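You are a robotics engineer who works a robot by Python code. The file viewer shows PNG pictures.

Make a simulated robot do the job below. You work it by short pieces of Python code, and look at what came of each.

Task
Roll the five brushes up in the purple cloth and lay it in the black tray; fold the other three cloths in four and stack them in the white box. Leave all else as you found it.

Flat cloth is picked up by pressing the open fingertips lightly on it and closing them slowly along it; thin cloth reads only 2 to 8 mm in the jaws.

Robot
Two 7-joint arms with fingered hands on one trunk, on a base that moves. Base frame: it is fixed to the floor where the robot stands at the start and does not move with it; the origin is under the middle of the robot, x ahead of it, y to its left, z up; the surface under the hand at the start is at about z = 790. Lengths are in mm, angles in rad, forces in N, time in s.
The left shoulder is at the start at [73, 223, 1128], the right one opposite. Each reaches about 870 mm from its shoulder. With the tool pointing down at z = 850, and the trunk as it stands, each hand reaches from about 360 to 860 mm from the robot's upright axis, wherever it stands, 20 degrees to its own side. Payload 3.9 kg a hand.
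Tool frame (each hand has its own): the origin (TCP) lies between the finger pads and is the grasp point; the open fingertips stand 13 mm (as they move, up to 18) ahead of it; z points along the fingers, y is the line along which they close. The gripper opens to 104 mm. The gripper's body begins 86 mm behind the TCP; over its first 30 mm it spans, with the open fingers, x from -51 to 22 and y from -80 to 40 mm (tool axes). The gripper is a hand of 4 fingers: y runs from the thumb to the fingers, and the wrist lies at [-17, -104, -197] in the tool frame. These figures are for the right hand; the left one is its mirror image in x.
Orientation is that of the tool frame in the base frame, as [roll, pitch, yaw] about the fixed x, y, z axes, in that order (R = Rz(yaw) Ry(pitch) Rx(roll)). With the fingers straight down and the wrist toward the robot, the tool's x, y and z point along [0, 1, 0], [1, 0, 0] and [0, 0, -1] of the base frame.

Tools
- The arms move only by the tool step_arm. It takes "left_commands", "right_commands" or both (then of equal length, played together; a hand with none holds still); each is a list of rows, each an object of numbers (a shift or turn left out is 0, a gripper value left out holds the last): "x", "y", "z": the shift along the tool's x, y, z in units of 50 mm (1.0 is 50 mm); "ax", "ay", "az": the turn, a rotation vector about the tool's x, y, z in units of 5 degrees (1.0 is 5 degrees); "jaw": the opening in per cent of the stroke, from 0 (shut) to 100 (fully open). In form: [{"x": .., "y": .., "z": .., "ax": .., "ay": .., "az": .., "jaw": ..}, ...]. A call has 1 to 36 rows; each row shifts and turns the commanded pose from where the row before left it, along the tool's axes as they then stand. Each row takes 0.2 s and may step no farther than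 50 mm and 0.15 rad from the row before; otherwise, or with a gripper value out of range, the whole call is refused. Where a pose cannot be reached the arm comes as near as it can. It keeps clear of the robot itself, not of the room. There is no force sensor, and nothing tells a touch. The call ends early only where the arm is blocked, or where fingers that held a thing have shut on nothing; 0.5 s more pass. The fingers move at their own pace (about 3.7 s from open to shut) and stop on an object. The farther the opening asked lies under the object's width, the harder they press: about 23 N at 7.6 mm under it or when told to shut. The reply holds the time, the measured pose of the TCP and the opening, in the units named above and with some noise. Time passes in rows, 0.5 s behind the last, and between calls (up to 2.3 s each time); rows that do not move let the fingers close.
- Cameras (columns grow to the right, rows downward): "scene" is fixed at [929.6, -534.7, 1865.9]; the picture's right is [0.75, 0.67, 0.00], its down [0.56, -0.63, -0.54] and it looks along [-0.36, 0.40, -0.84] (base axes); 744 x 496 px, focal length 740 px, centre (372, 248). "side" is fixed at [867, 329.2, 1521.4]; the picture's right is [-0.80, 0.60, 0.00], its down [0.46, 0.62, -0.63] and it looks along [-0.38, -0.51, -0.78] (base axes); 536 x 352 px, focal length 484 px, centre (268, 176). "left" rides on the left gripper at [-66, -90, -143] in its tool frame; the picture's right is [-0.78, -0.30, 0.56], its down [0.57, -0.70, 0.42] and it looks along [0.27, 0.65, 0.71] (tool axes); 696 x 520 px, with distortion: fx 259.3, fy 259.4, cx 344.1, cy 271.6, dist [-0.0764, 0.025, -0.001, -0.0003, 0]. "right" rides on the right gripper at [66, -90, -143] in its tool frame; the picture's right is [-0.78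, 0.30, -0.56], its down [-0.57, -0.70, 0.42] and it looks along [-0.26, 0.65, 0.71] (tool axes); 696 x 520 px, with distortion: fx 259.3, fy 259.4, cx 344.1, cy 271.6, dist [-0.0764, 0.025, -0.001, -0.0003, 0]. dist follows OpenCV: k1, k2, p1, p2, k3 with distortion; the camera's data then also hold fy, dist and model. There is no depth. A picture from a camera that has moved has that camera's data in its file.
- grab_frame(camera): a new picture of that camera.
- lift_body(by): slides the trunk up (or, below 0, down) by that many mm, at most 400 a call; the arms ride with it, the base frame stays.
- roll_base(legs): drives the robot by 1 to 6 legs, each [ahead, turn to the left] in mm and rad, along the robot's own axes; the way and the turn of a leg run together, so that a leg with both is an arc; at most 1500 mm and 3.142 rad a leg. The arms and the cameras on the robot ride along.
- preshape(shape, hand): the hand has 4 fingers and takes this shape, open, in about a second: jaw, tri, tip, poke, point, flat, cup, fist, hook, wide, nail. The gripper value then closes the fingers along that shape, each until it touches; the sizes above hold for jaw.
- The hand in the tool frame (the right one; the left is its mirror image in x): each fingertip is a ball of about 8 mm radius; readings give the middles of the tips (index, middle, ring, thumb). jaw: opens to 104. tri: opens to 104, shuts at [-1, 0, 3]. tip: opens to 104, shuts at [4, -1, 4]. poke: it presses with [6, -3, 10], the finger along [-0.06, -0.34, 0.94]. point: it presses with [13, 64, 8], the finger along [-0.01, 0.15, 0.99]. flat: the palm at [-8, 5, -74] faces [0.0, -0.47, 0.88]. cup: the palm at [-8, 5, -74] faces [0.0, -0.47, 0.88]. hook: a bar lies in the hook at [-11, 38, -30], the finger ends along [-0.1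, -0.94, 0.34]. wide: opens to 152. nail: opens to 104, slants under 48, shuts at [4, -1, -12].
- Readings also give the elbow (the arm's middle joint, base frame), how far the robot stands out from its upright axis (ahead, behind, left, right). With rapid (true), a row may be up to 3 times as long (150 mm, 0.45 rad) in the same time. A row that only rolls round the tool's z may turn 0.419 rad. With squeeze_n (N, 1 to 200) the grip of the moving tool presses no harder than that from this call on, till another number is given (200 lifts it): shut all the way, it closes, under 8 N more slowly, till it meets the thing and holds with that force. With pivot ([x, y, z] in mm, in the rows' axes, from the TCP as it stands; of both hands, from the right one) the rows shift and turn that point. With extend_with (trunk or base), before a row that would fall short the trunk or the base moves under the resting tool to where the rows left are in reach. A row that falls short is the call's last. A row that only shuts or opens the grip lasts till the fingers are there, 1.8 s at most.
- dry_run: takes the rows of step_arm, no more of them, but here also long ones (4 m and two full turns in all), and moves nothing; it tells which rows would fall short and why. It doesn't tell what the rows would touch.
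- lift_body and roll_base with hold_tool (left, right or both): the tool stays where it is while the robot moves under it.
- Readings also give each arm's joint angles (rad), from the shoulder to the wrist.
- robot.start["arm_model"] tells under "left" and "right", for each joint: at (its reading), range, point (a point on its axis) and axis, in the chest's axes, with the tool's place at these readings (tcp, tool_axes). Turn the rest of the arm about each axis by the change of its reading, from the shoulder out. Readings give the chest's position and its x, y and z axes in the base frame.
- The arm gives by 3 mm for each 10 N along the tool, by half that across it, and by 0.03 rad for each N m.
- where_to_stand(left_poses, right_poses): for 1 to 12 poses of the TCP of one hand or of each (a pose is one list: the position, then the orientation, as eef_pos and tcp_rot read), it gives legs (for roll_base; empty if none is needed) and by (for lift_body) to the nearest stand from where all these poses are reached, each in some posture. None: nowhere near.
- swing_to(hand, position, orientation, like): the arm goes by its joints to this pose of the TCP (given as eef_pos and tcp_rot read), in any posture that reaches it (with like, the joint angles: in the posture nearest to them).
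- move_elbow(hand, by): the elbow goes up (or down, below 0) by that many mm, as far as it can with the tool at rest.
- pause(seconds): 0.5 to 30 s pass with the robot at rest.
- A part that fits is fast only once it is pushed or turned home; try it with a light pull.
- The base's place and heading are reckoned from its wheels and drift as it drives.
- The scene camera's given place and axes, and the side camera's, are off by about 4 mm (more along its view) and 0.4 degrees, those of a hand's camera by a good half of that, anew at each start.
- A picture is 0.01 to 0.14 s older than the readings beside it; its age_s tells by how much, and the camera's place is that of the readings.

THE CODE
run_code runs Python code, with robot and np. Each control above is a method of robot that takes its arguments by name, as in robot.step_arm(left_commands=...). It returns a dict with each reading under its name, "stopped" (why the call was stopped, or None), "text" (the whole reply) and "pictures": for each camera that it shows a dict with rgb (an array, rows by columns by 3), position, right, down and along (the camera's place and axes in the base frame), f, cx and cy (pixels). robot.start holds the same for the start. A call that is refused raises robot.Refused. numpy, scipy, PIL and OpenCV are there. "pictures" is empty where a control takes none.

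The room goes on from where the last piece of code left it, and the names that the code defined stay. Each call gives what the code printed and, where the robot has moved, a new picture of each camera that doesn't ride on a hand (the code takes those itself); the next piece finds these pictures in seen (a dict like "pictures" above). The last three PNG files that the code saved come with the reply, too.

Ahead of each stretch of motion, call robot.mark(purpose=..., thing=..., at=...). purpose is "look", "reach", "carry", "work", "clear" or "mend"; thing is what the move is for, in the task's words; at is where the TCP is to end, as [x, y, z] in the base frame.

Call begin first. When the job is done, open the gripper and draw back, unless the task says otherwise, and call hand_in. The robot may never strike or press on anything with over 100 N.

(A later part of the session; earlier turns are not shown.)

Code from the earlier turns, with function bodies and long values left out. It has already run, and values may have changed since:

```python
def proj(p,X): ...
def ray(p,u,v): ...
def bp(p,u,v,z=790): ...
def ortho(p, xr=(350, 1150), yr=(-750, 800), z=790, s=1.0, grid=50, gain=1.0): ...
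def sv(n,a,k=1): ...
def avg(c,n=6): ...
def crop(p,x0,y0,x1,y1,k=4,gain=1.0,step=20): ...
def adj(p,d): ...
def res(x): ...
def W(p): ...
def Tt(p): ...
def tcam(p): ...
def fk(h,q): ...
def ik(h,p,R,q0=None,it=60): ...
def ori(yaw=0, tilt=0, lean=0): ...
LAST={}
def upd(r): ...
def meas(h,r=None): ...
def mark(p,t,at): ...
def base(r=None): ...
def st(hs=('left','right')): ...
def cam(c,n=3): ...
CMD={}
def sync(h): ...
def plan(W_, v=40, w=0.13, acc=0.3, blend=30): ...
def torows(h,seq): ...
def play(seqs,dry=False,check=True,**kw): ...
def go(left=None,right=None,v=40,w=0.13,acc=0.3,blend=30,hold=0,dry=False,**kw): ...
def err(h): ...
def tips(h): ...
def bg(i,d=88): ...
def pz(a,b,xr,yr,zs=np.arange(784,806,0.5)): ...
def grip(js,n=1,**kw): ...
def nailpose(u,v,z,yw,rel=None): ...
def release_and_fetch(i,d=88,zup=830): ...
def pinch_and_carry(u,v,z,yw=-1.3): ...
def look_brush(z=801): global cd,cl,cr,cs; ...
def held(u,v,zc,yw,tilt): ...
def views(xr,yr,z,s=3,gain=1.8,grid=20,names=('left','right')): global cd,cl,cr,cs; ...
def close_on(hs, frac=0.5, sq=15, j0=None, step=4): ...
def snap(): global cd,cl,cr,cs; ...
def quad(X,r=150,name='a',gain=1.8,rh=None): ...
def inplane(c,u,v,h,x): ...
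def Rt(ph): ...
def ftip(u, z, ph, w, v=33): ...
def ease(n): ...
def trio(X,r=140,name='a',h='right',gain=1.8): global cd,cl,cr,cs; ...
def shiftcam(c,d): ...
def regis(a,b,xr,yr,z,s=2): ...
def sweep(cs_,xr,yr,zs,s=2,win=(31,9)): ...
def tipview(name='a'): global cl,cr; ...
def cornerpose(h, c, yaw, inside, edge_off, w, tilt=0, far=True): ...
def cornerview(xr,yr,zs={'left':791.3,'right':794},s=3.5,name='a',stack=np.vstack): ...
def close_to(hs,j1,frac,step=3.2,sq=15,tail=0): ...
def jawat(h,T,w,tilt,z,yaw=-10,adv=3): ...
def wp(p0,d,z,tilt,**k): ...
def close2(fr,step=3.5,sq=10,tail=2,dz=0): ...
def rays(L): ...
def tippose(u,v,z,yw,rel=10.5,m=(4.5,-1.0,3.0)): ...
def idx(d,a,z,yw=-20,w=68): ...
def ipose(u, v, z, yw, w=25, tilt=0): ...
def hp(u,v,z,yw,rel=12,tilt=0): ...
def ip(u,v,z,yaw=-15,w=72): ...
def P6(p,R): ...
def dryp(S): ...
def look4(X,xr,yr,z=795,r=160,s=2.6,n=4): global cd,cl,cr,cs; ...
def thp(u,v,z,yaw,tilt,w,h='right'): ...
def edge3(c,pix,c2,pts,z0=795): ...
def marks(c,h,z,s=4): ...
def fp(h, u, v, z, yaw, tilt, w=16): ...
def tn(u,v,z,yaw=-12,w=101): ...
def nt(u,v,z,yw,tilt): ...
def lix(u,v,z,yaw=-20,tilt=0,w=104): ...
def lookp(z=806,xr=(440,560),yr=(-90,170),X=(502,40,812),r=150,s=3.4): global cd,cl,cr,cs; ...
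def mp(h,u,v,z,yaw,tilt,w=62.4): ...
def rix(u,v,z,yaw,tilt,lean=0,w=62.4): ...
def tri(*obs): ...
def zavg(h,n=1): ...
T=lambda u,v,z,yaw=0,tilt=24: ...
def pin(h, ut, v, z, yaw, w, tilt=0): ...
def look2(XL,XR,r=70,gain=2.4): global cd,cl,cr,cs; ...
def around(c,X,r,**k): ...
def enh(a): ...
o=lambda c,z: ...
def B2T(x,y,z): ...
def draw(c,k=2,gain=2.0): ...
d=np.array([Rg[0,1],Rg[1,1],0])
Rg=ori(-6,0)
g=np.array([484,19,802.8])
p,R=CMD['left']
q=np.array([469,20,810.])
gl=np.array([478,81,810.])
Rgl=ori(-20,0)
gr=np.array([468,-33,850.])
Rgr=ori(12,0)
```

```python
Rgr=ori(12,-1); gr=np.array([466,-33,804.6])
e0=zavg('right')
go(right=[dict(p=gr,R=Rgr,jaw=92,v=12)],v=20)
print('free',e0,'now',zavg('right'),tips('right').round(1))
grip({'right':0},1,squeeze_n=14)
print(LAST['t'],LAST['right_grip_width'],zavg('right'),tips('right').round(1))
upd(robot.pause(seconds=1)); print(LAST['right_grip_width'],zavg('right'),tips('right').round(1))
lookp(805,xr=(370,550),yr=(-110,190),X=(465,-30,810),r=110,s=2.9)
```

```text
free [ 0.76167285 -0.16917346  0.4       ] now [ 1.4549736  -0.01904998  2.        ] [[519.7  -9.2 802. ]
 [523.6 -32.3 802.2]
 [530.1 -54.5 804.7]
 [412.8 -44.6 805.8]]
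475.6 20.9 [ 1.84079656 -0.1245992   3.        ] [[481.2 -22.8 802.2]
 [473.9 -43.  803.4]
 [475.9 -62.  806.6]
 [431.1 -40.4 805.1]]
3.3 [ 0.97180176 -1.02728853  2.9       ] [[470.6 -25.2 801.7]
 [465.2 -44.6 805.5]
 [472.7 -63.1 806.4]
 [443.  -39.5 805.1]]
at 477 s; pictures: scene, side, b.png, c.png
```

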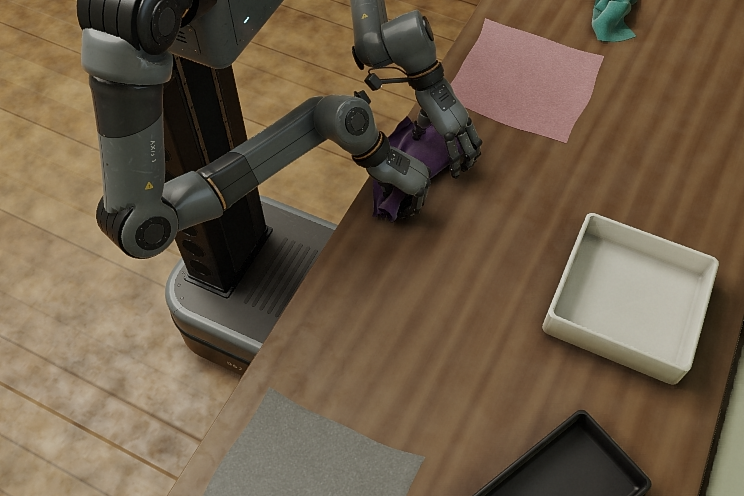

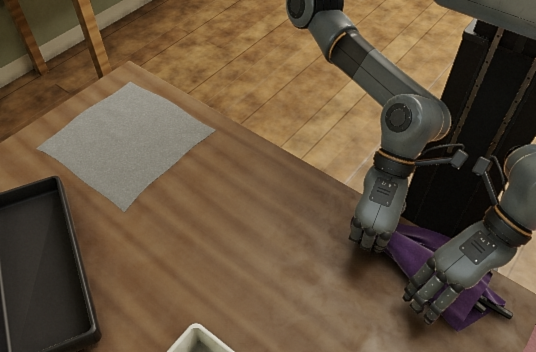

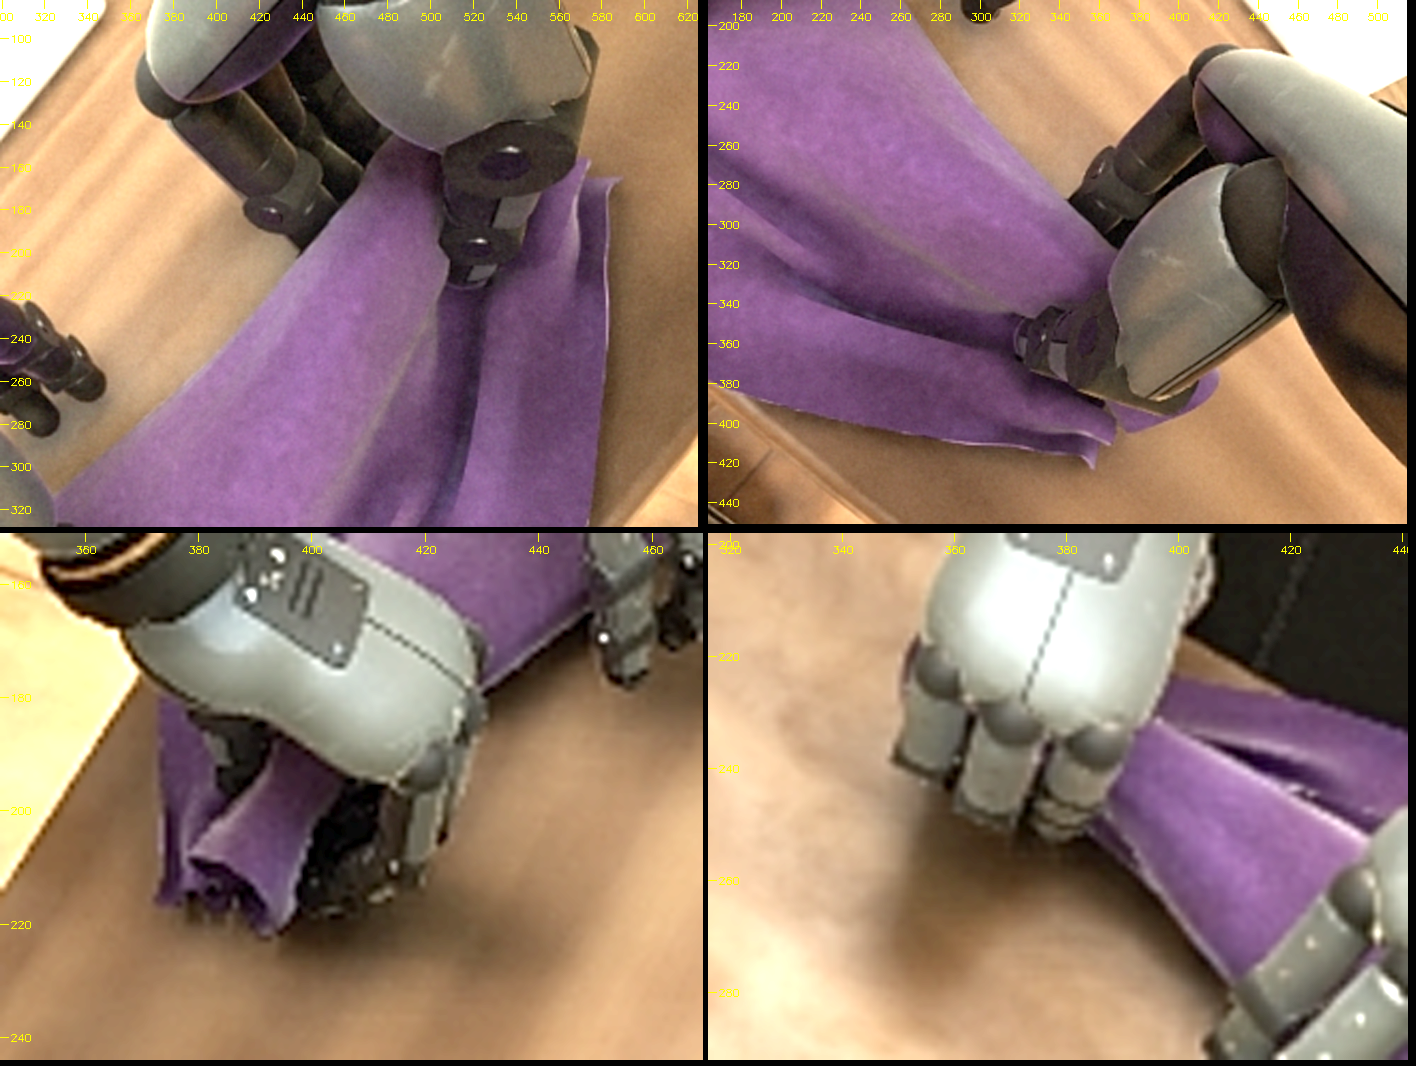

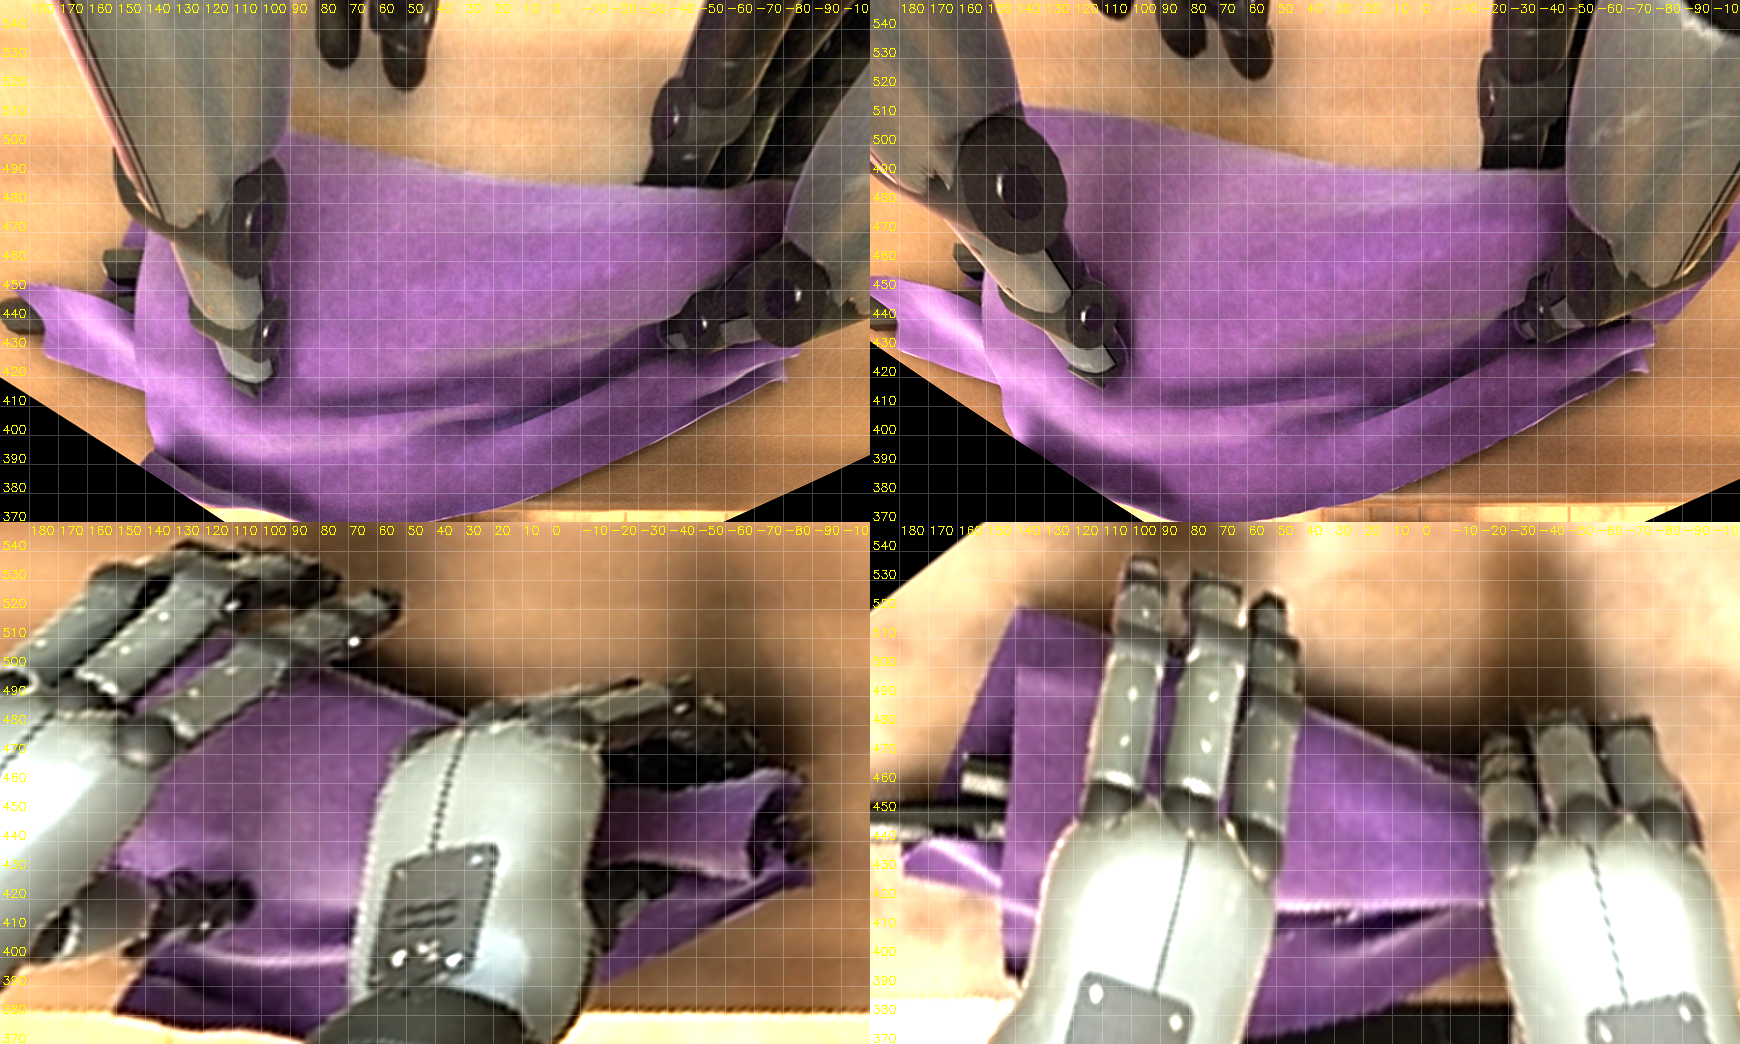

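```python
cl=cam('left',6); cr=cam('right',6); cs=cam('scene',6); cd=cam('side',6)
quad(np.array([455,160,805.]),r=100,name='b',gain=2.4)
sv('a',np.hstack([np.clip(cl['rgb']*1.9,0,255).astype(np.uint8),np.clip(cr['rgb']*1.9,0,255).astype(np.uint8)]))
o=lambda c:ortho(c,(360,540),(20,260),800,3.5,gain=2.6,grid=20)
sv('c',np.vstack([np.hstack([o(cl),o(cr)]),np.hstack([o(cs),o(cd)])]))
```

```text
at 477 s; pictures: b.png, a.png, c.png
```

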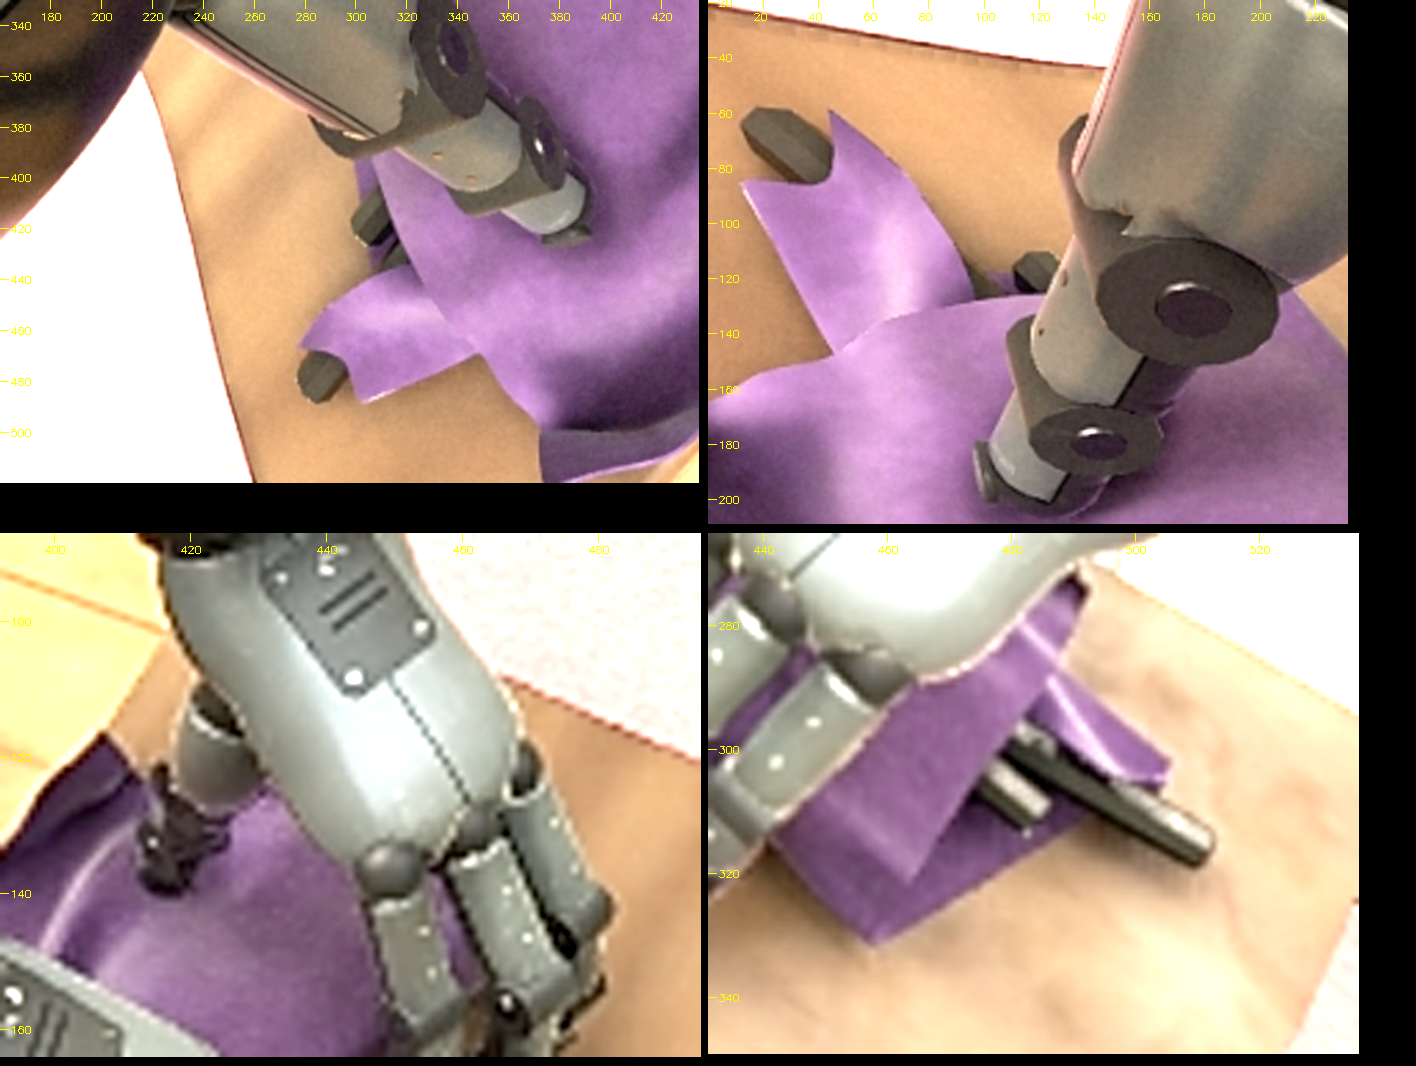

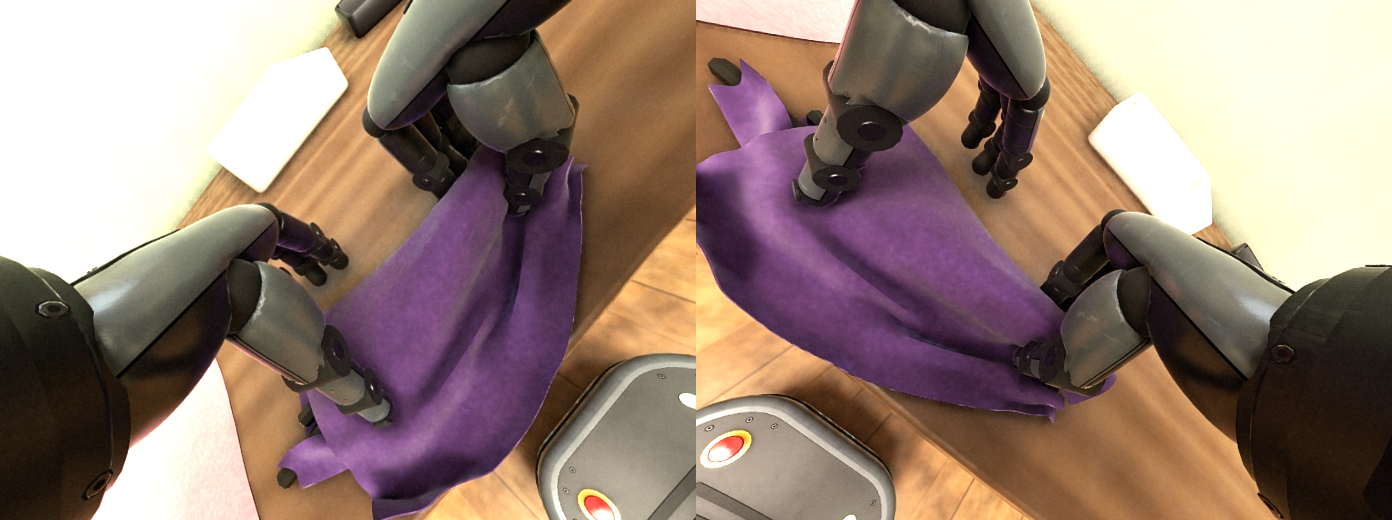

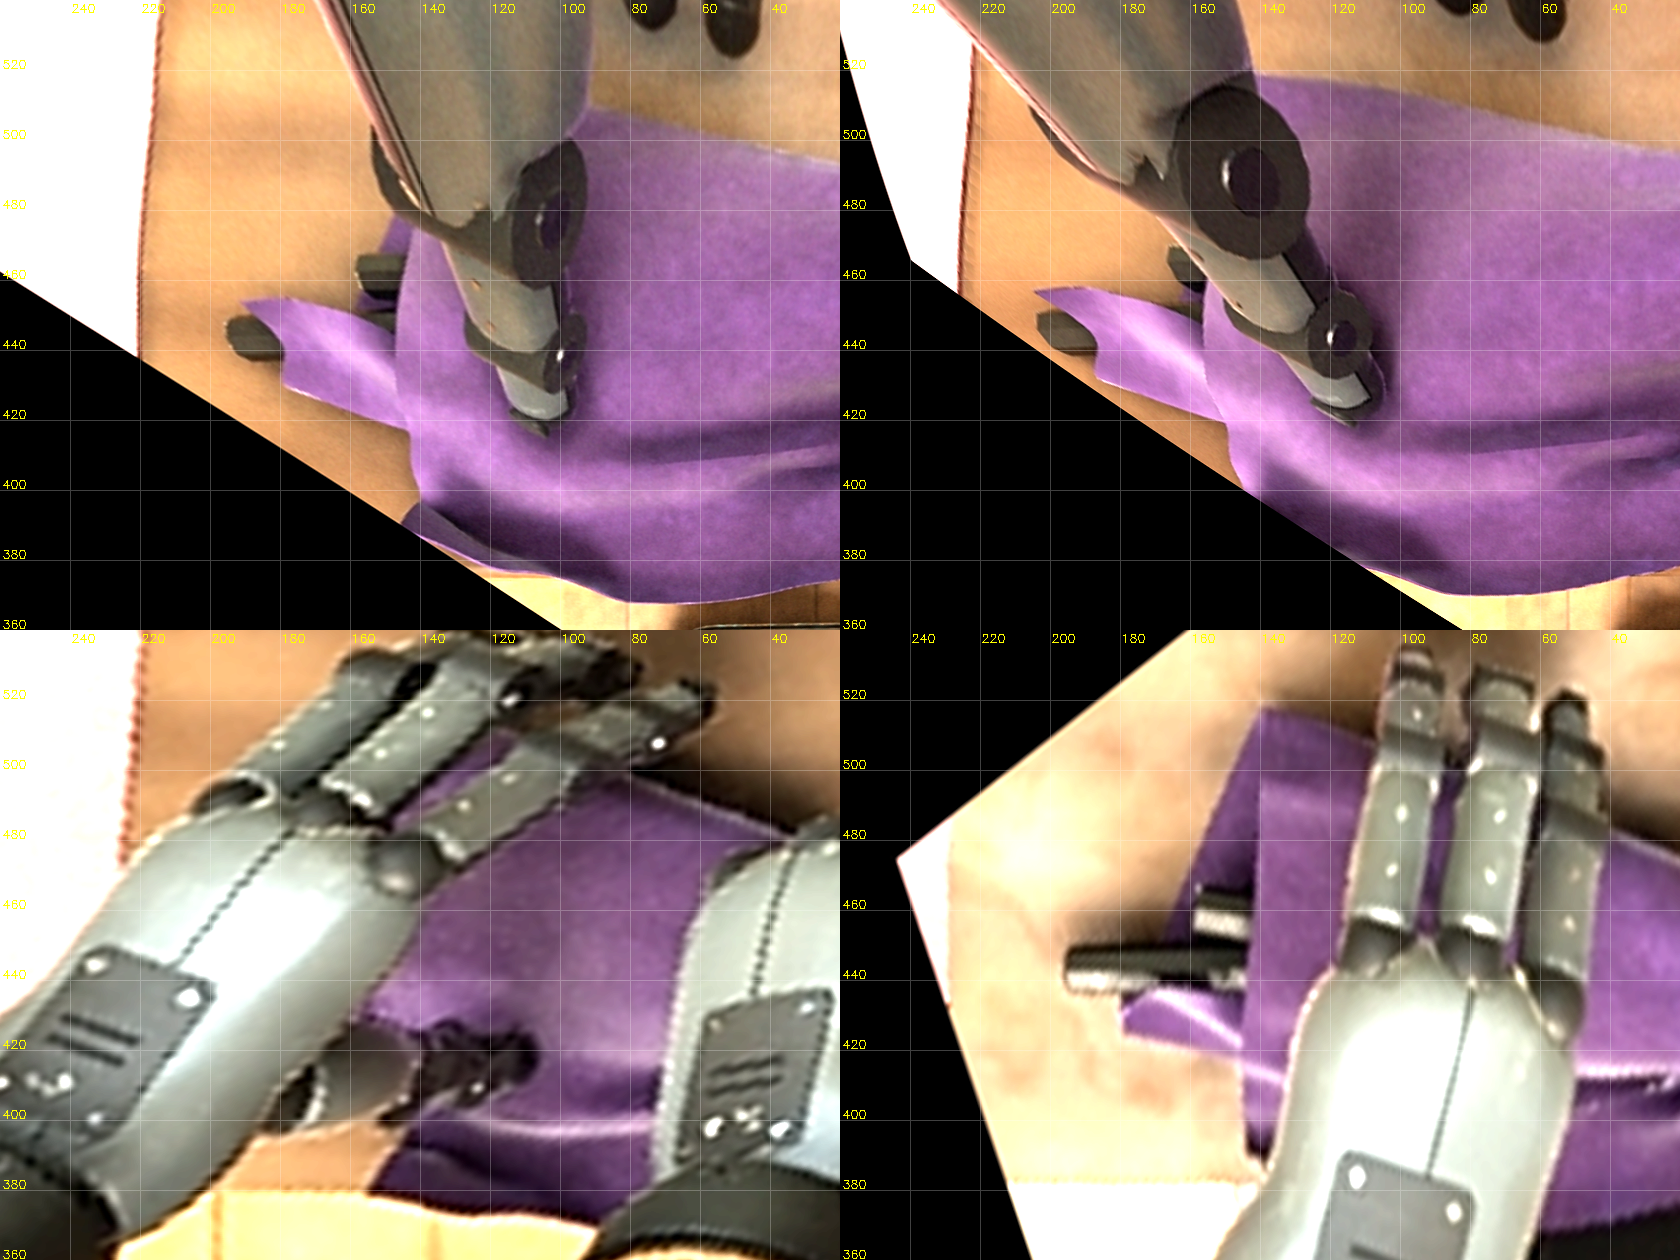

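```python
TL=lambda u,v,z:thp(u,v,z,-20,8,90,'left')
p,R=CMD['left']
L=[dict(p=p+[0,3,28],R=R,v=12,r=12),dict(**TL(446,218,836),v=30,r=12),dict(**TL(445,217,802.6),v=10,r=3),dict(**TL(445,156,802.8),v=7,r=1),
   dict(**TL(452,174,803),v=8,r=4),dict(**TL(461,172,803),v=6,r=3),dict(**TL(461,156,803),v=5)]
mark('mend','five brushes',L[-1]['p'])
go(left=L,v=30)
st(); print(tips('left').round(1),zavg('left'))
cl=cam('left',6); cr=cam('right',6); cs=cam('scene',6); cd=cam('side',6)
quad(np.array([455,120,805.]),r=130,name='b',gain=2.4)
o=lambda c:ortho(c,(360,540),(-100,220),800,2.7,gain=2.6,grid=20)
sv('c',np.vstack([np.hstack([o(cl),o(cr)]),np.hstack([o(cs),o(cd)])]))
```

```text
left [508.5 138.2 815. ] rot [  0.1  -7.7 -20.1] w 90.6 jaw q [-0.2   0.82 -0.75  2.15 -0.1  -0.76  0.76]
right [467.5 -33.2 807.4] rot [-0.2  0.8 11.8] w 2.0 jaw q [ 0.04  0.58 -1.12  2.08 -0.28 -1.25  1.1 ]
t 482.9 base [ 9.8361e+01 -1.2601e+01  1.9000e-02] chest z 1258.7 stopped None
[[555.9 108.4 817.5]
 [562.2 129.9 818. ]
 [570.5 152.3 822.3]
 [457.8 156.6 804.7]] [-1.71073826  0.13020845  1.61126951]
at 483 s; pictures: scene, side, b.png, c.png
```

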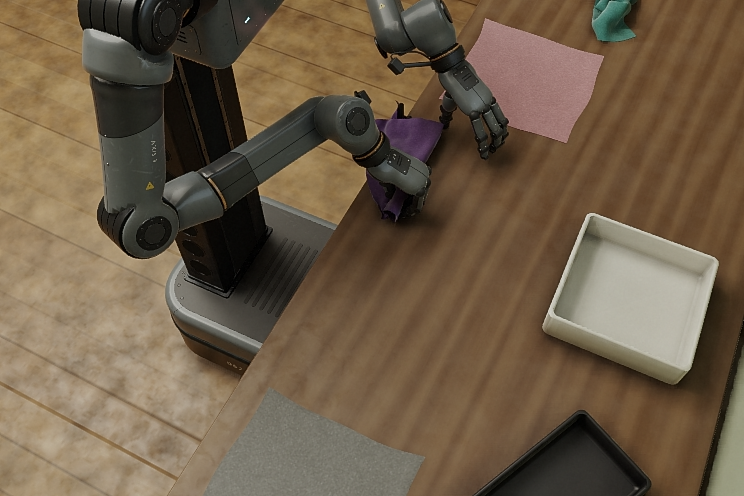

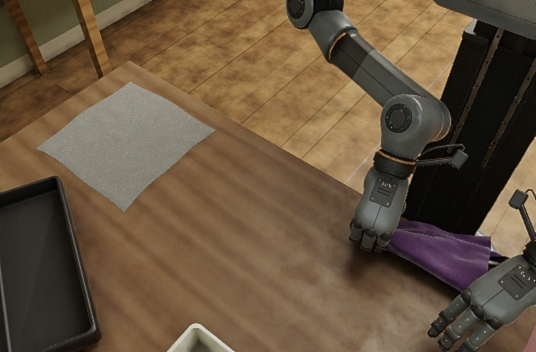

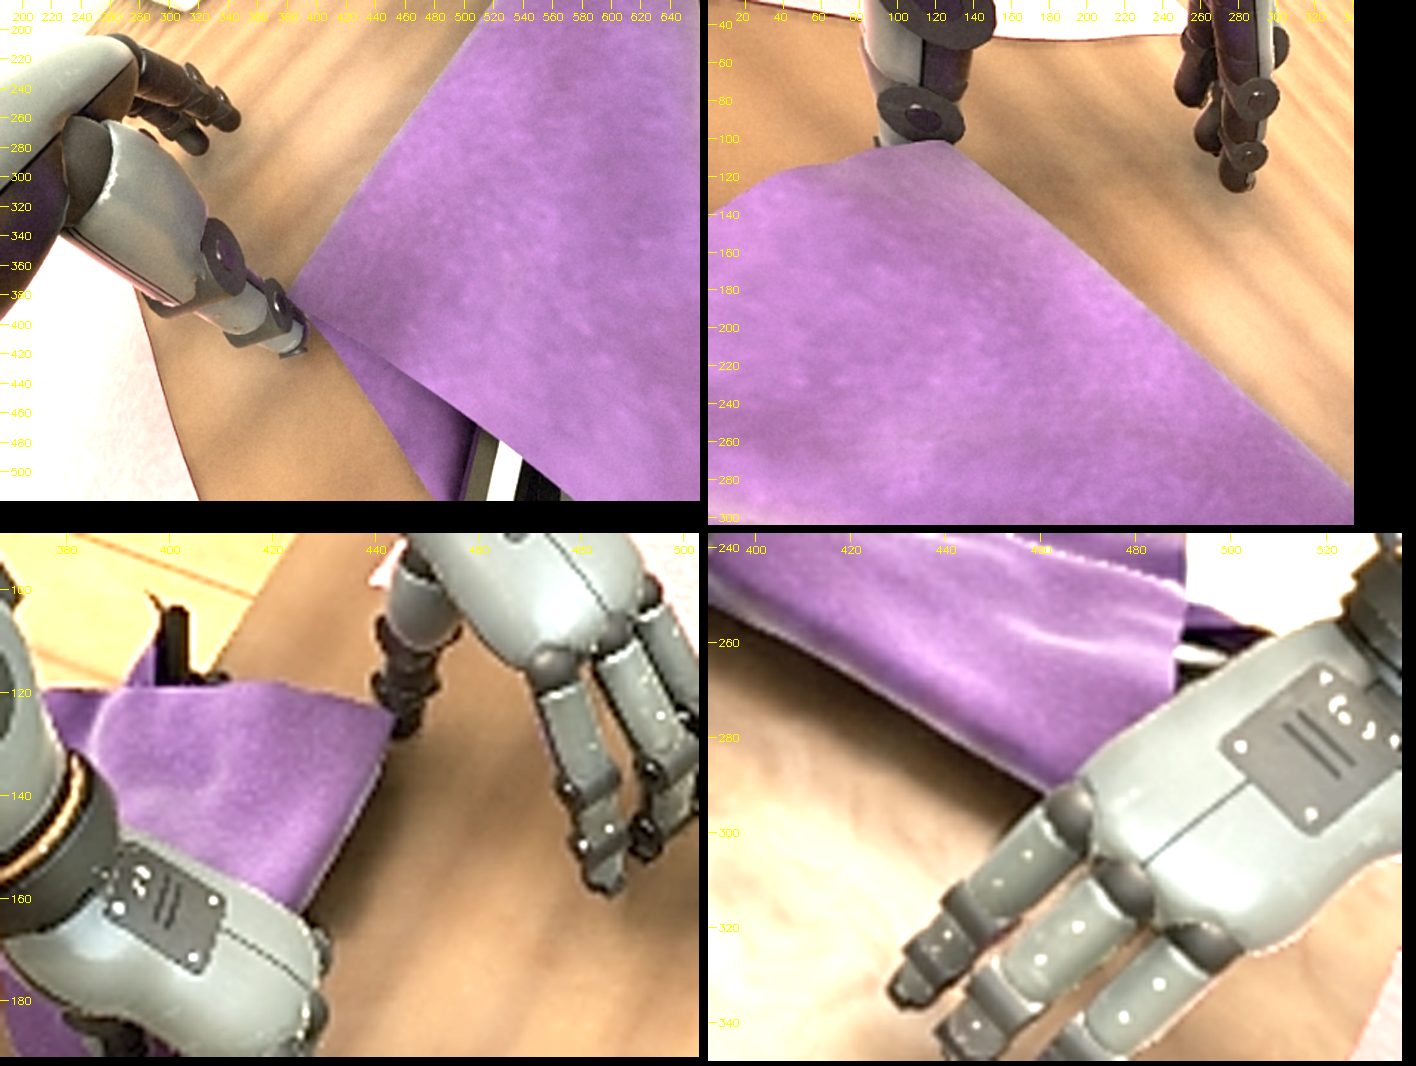

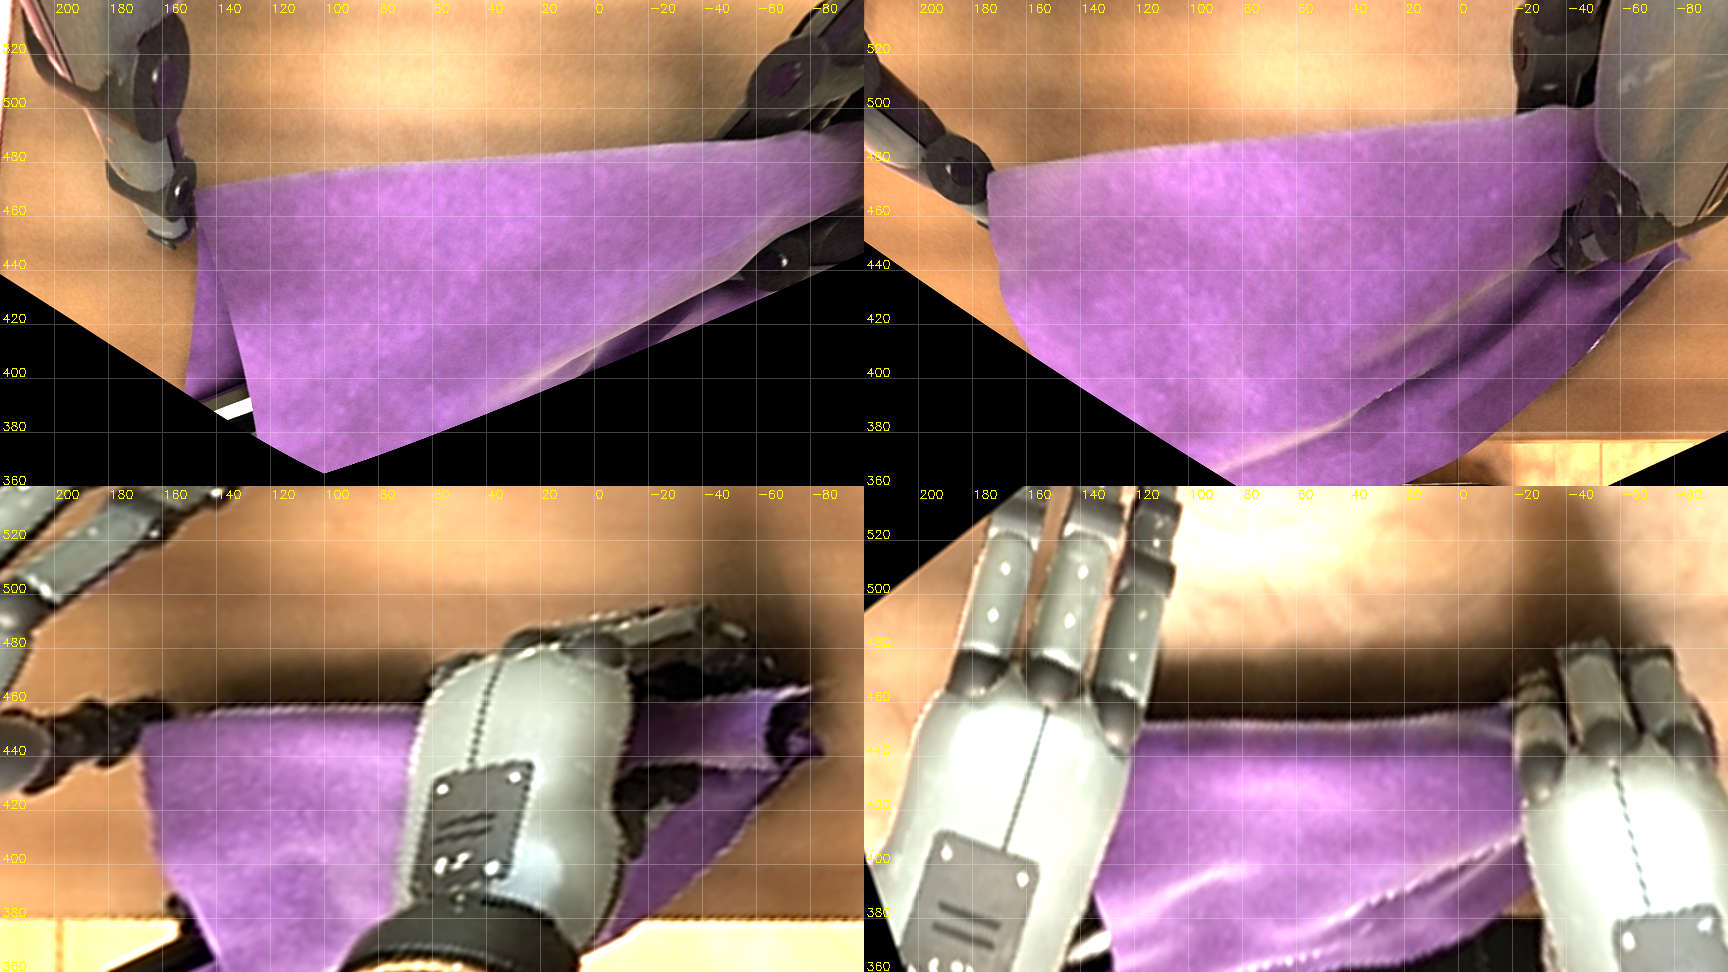

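```python
o=lambda c,z=800:ortho(c,(290,500),(-100,230),z,2.7,gain=2.6,grid=20)
sv('c',np.vstack([np.hstack([o(cl),o(cr)]),np.hstack([o(cs),o(cd)])]))
sv('a',np.hstack([np.clip(cl['rgb']*1.9,0,255).astype(np.uint8),np.clip(cr['rgb']*1.9,0,255).astype(np.uint8)]))
sv('b',np.hstack([crop(cs,350,85,460,225,6,2.4),np.pad(crop(cd,340,190,536,330,4,2.4),((0,280),(0,0),(0,0)))]))
print(tips('right').round(1))
```

```text
[[469.  -26.1 803. ]
 [465.8 -43.8 805.4]
 [473.3 -62.3 806.2]
 [448.4 -37.9 805.1]]
at 483 s; pictures: c.png, a.png, b.png
```

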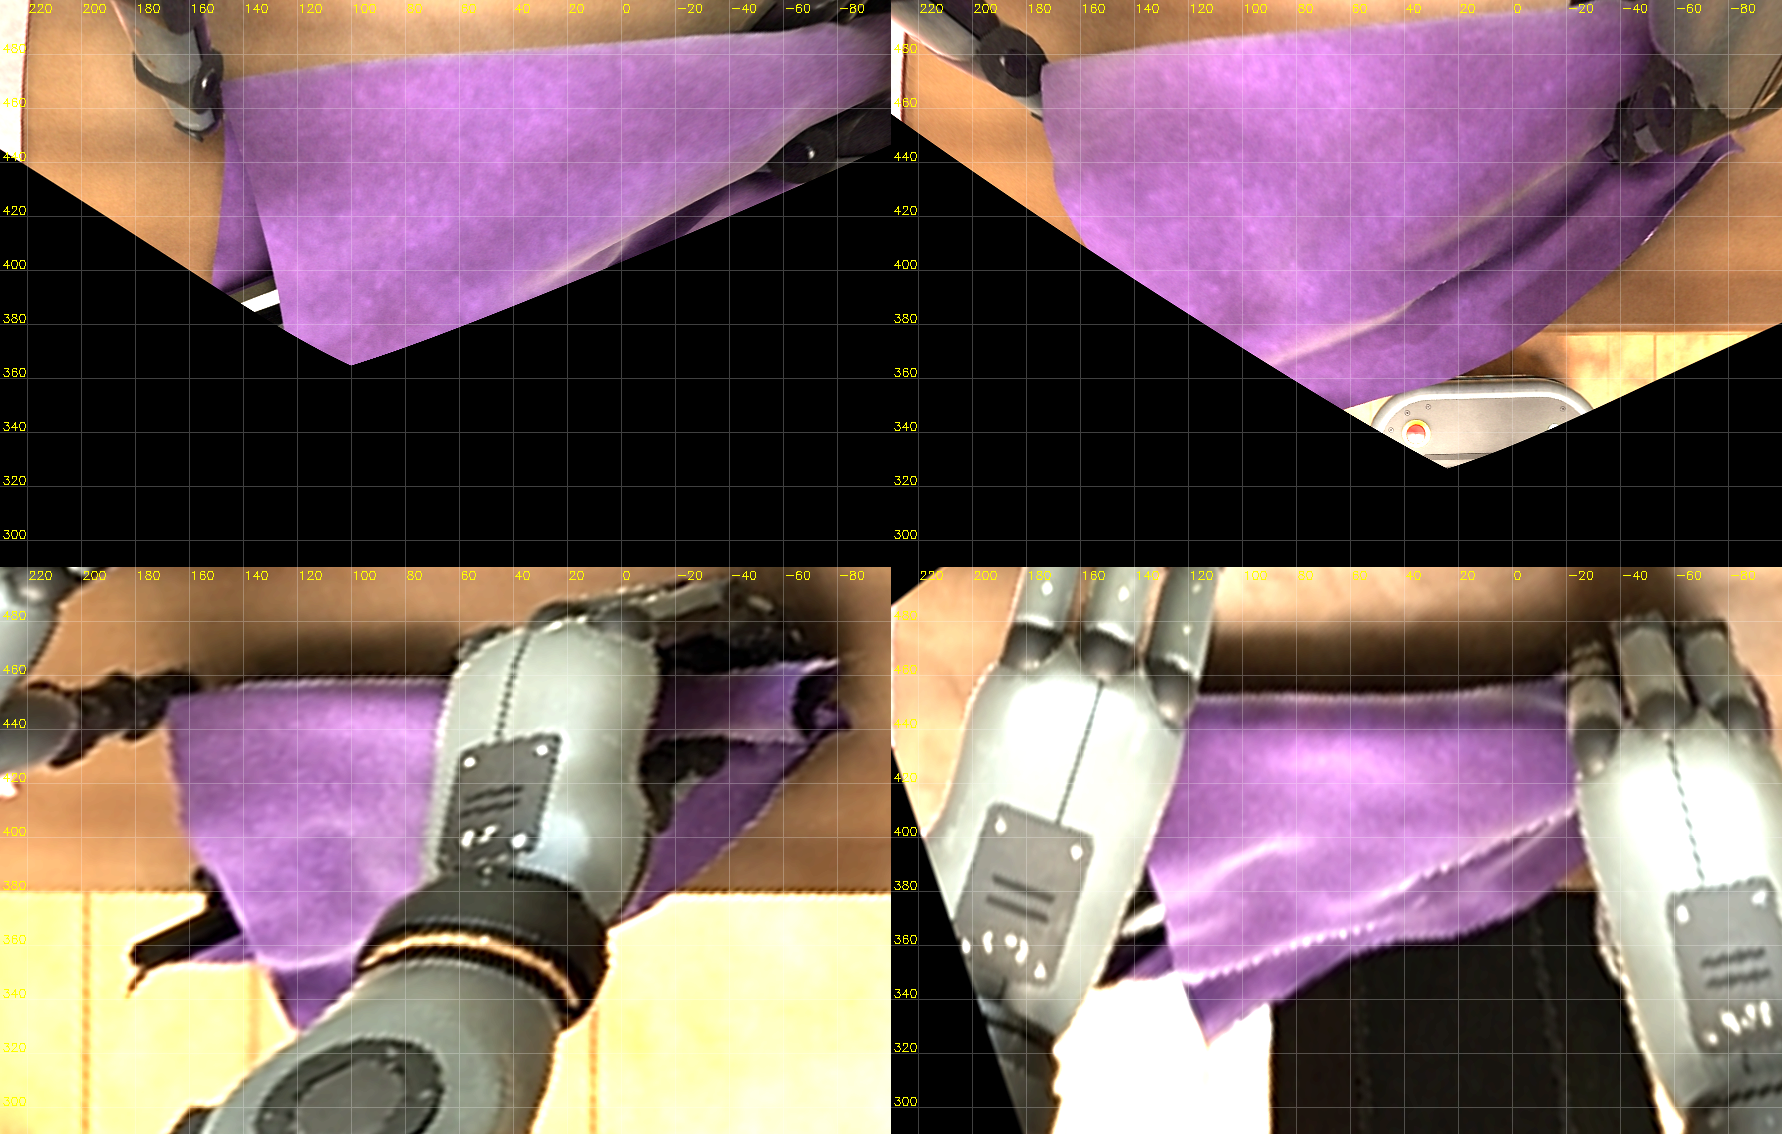

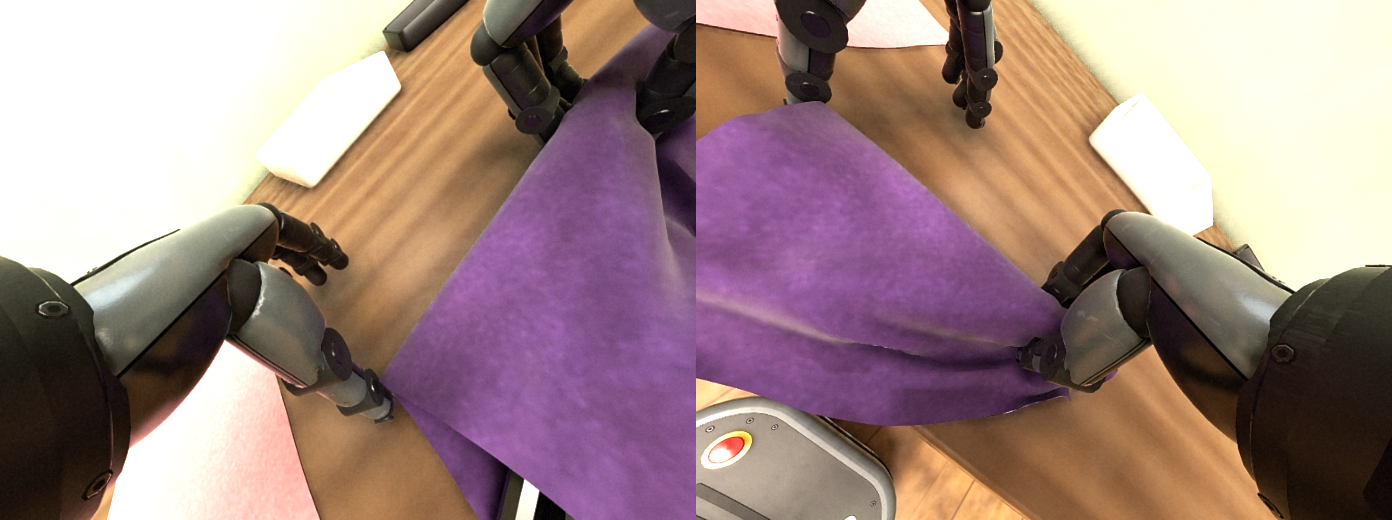

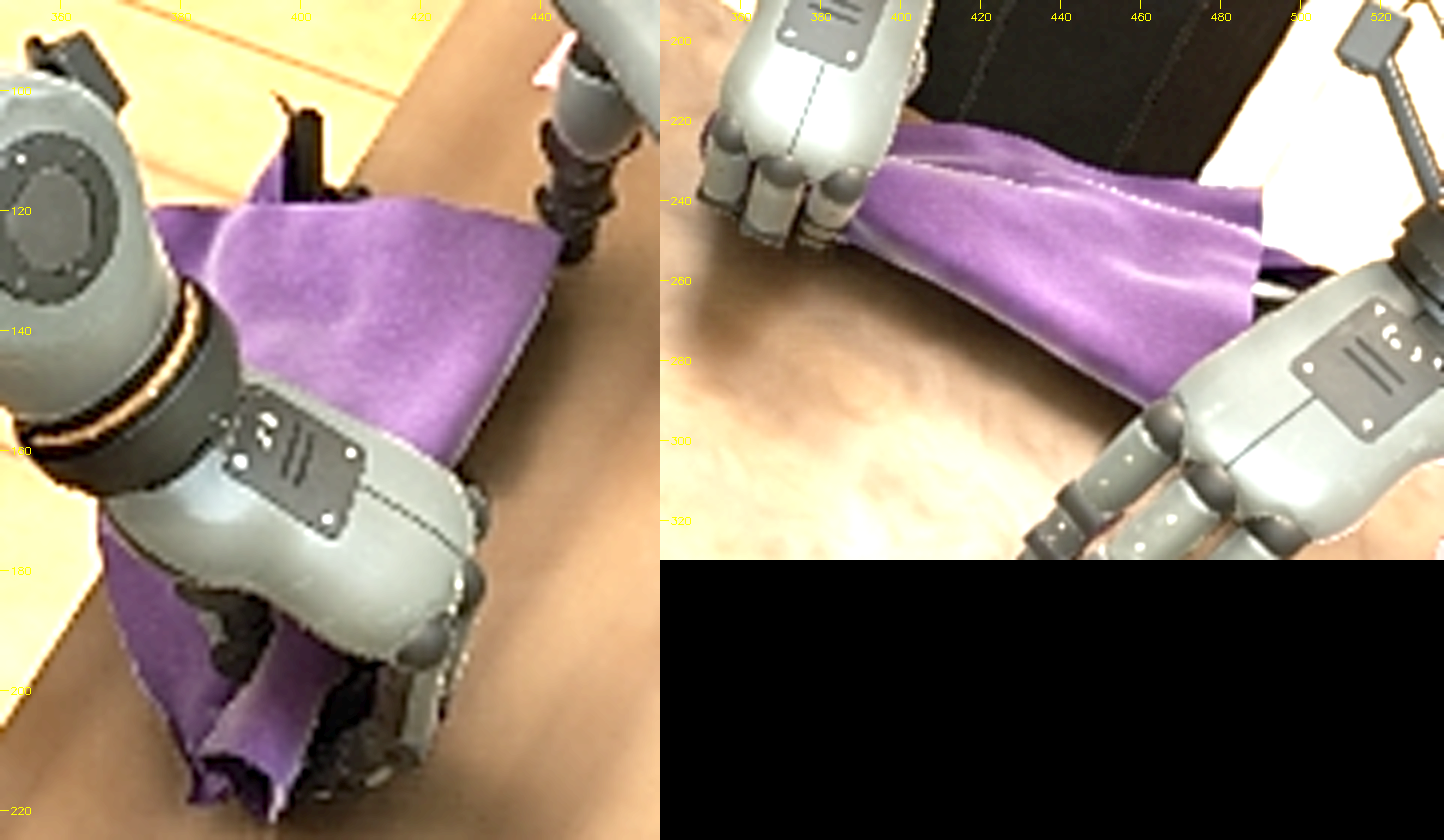

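```python
p,R=CMD['right']; pl,Rl=CMD['left']
mark('mend','purple cloth',[560,-110,810])
go(right=[dict(p=np.array([490,-58,809.]),R=ori(5,-1),r=20),dict(p=np.array([530,-92,810.]),R=ori(-4,0),r=20),dict(p=np.array([565,-112,810.]),R=ori(-10,0))],
   left=[dict(p=pl+[3,6,5],R=Rl,r=20),dict(p=pl+[3,10,25],R=Rl,r=20),dict(p=pl+[3,0,45],R=Rl)],v=14)
st(); print(tips('right').round(1))
lookp(803,xr=(370,600),yr=(-170,160),X=(490,-10,805),r=170,s=2.6)
```

```text
left [512.3 138.3 859.2] rot [  0.1  -7.8 -20.1] w 90.6 jaw q [-0.18  0.88 -0.72  2.28 -0.02 -0.87  0.75]
right [ 566.1 -111.8  810.6] rot [  0.2  -0.2 -10.1] w 2.4 jaw q [ 0.1   0.55 -0.89  1.94 -0.2  -1.32  1.25]
t 485.7 base [ 9.8361e+01 -1.2601e+01  1.9000e-02] chest z 1258.2 stopped None
[[ 564.6 -105.2  808.5]
 [ 561.5 -122.5  808.8]
 [ 560.7 -140.9  809.2]
 [ 546.5 -108.9  808.2]]
at 486 s; pictures: scene, side, b.png, c.png
```

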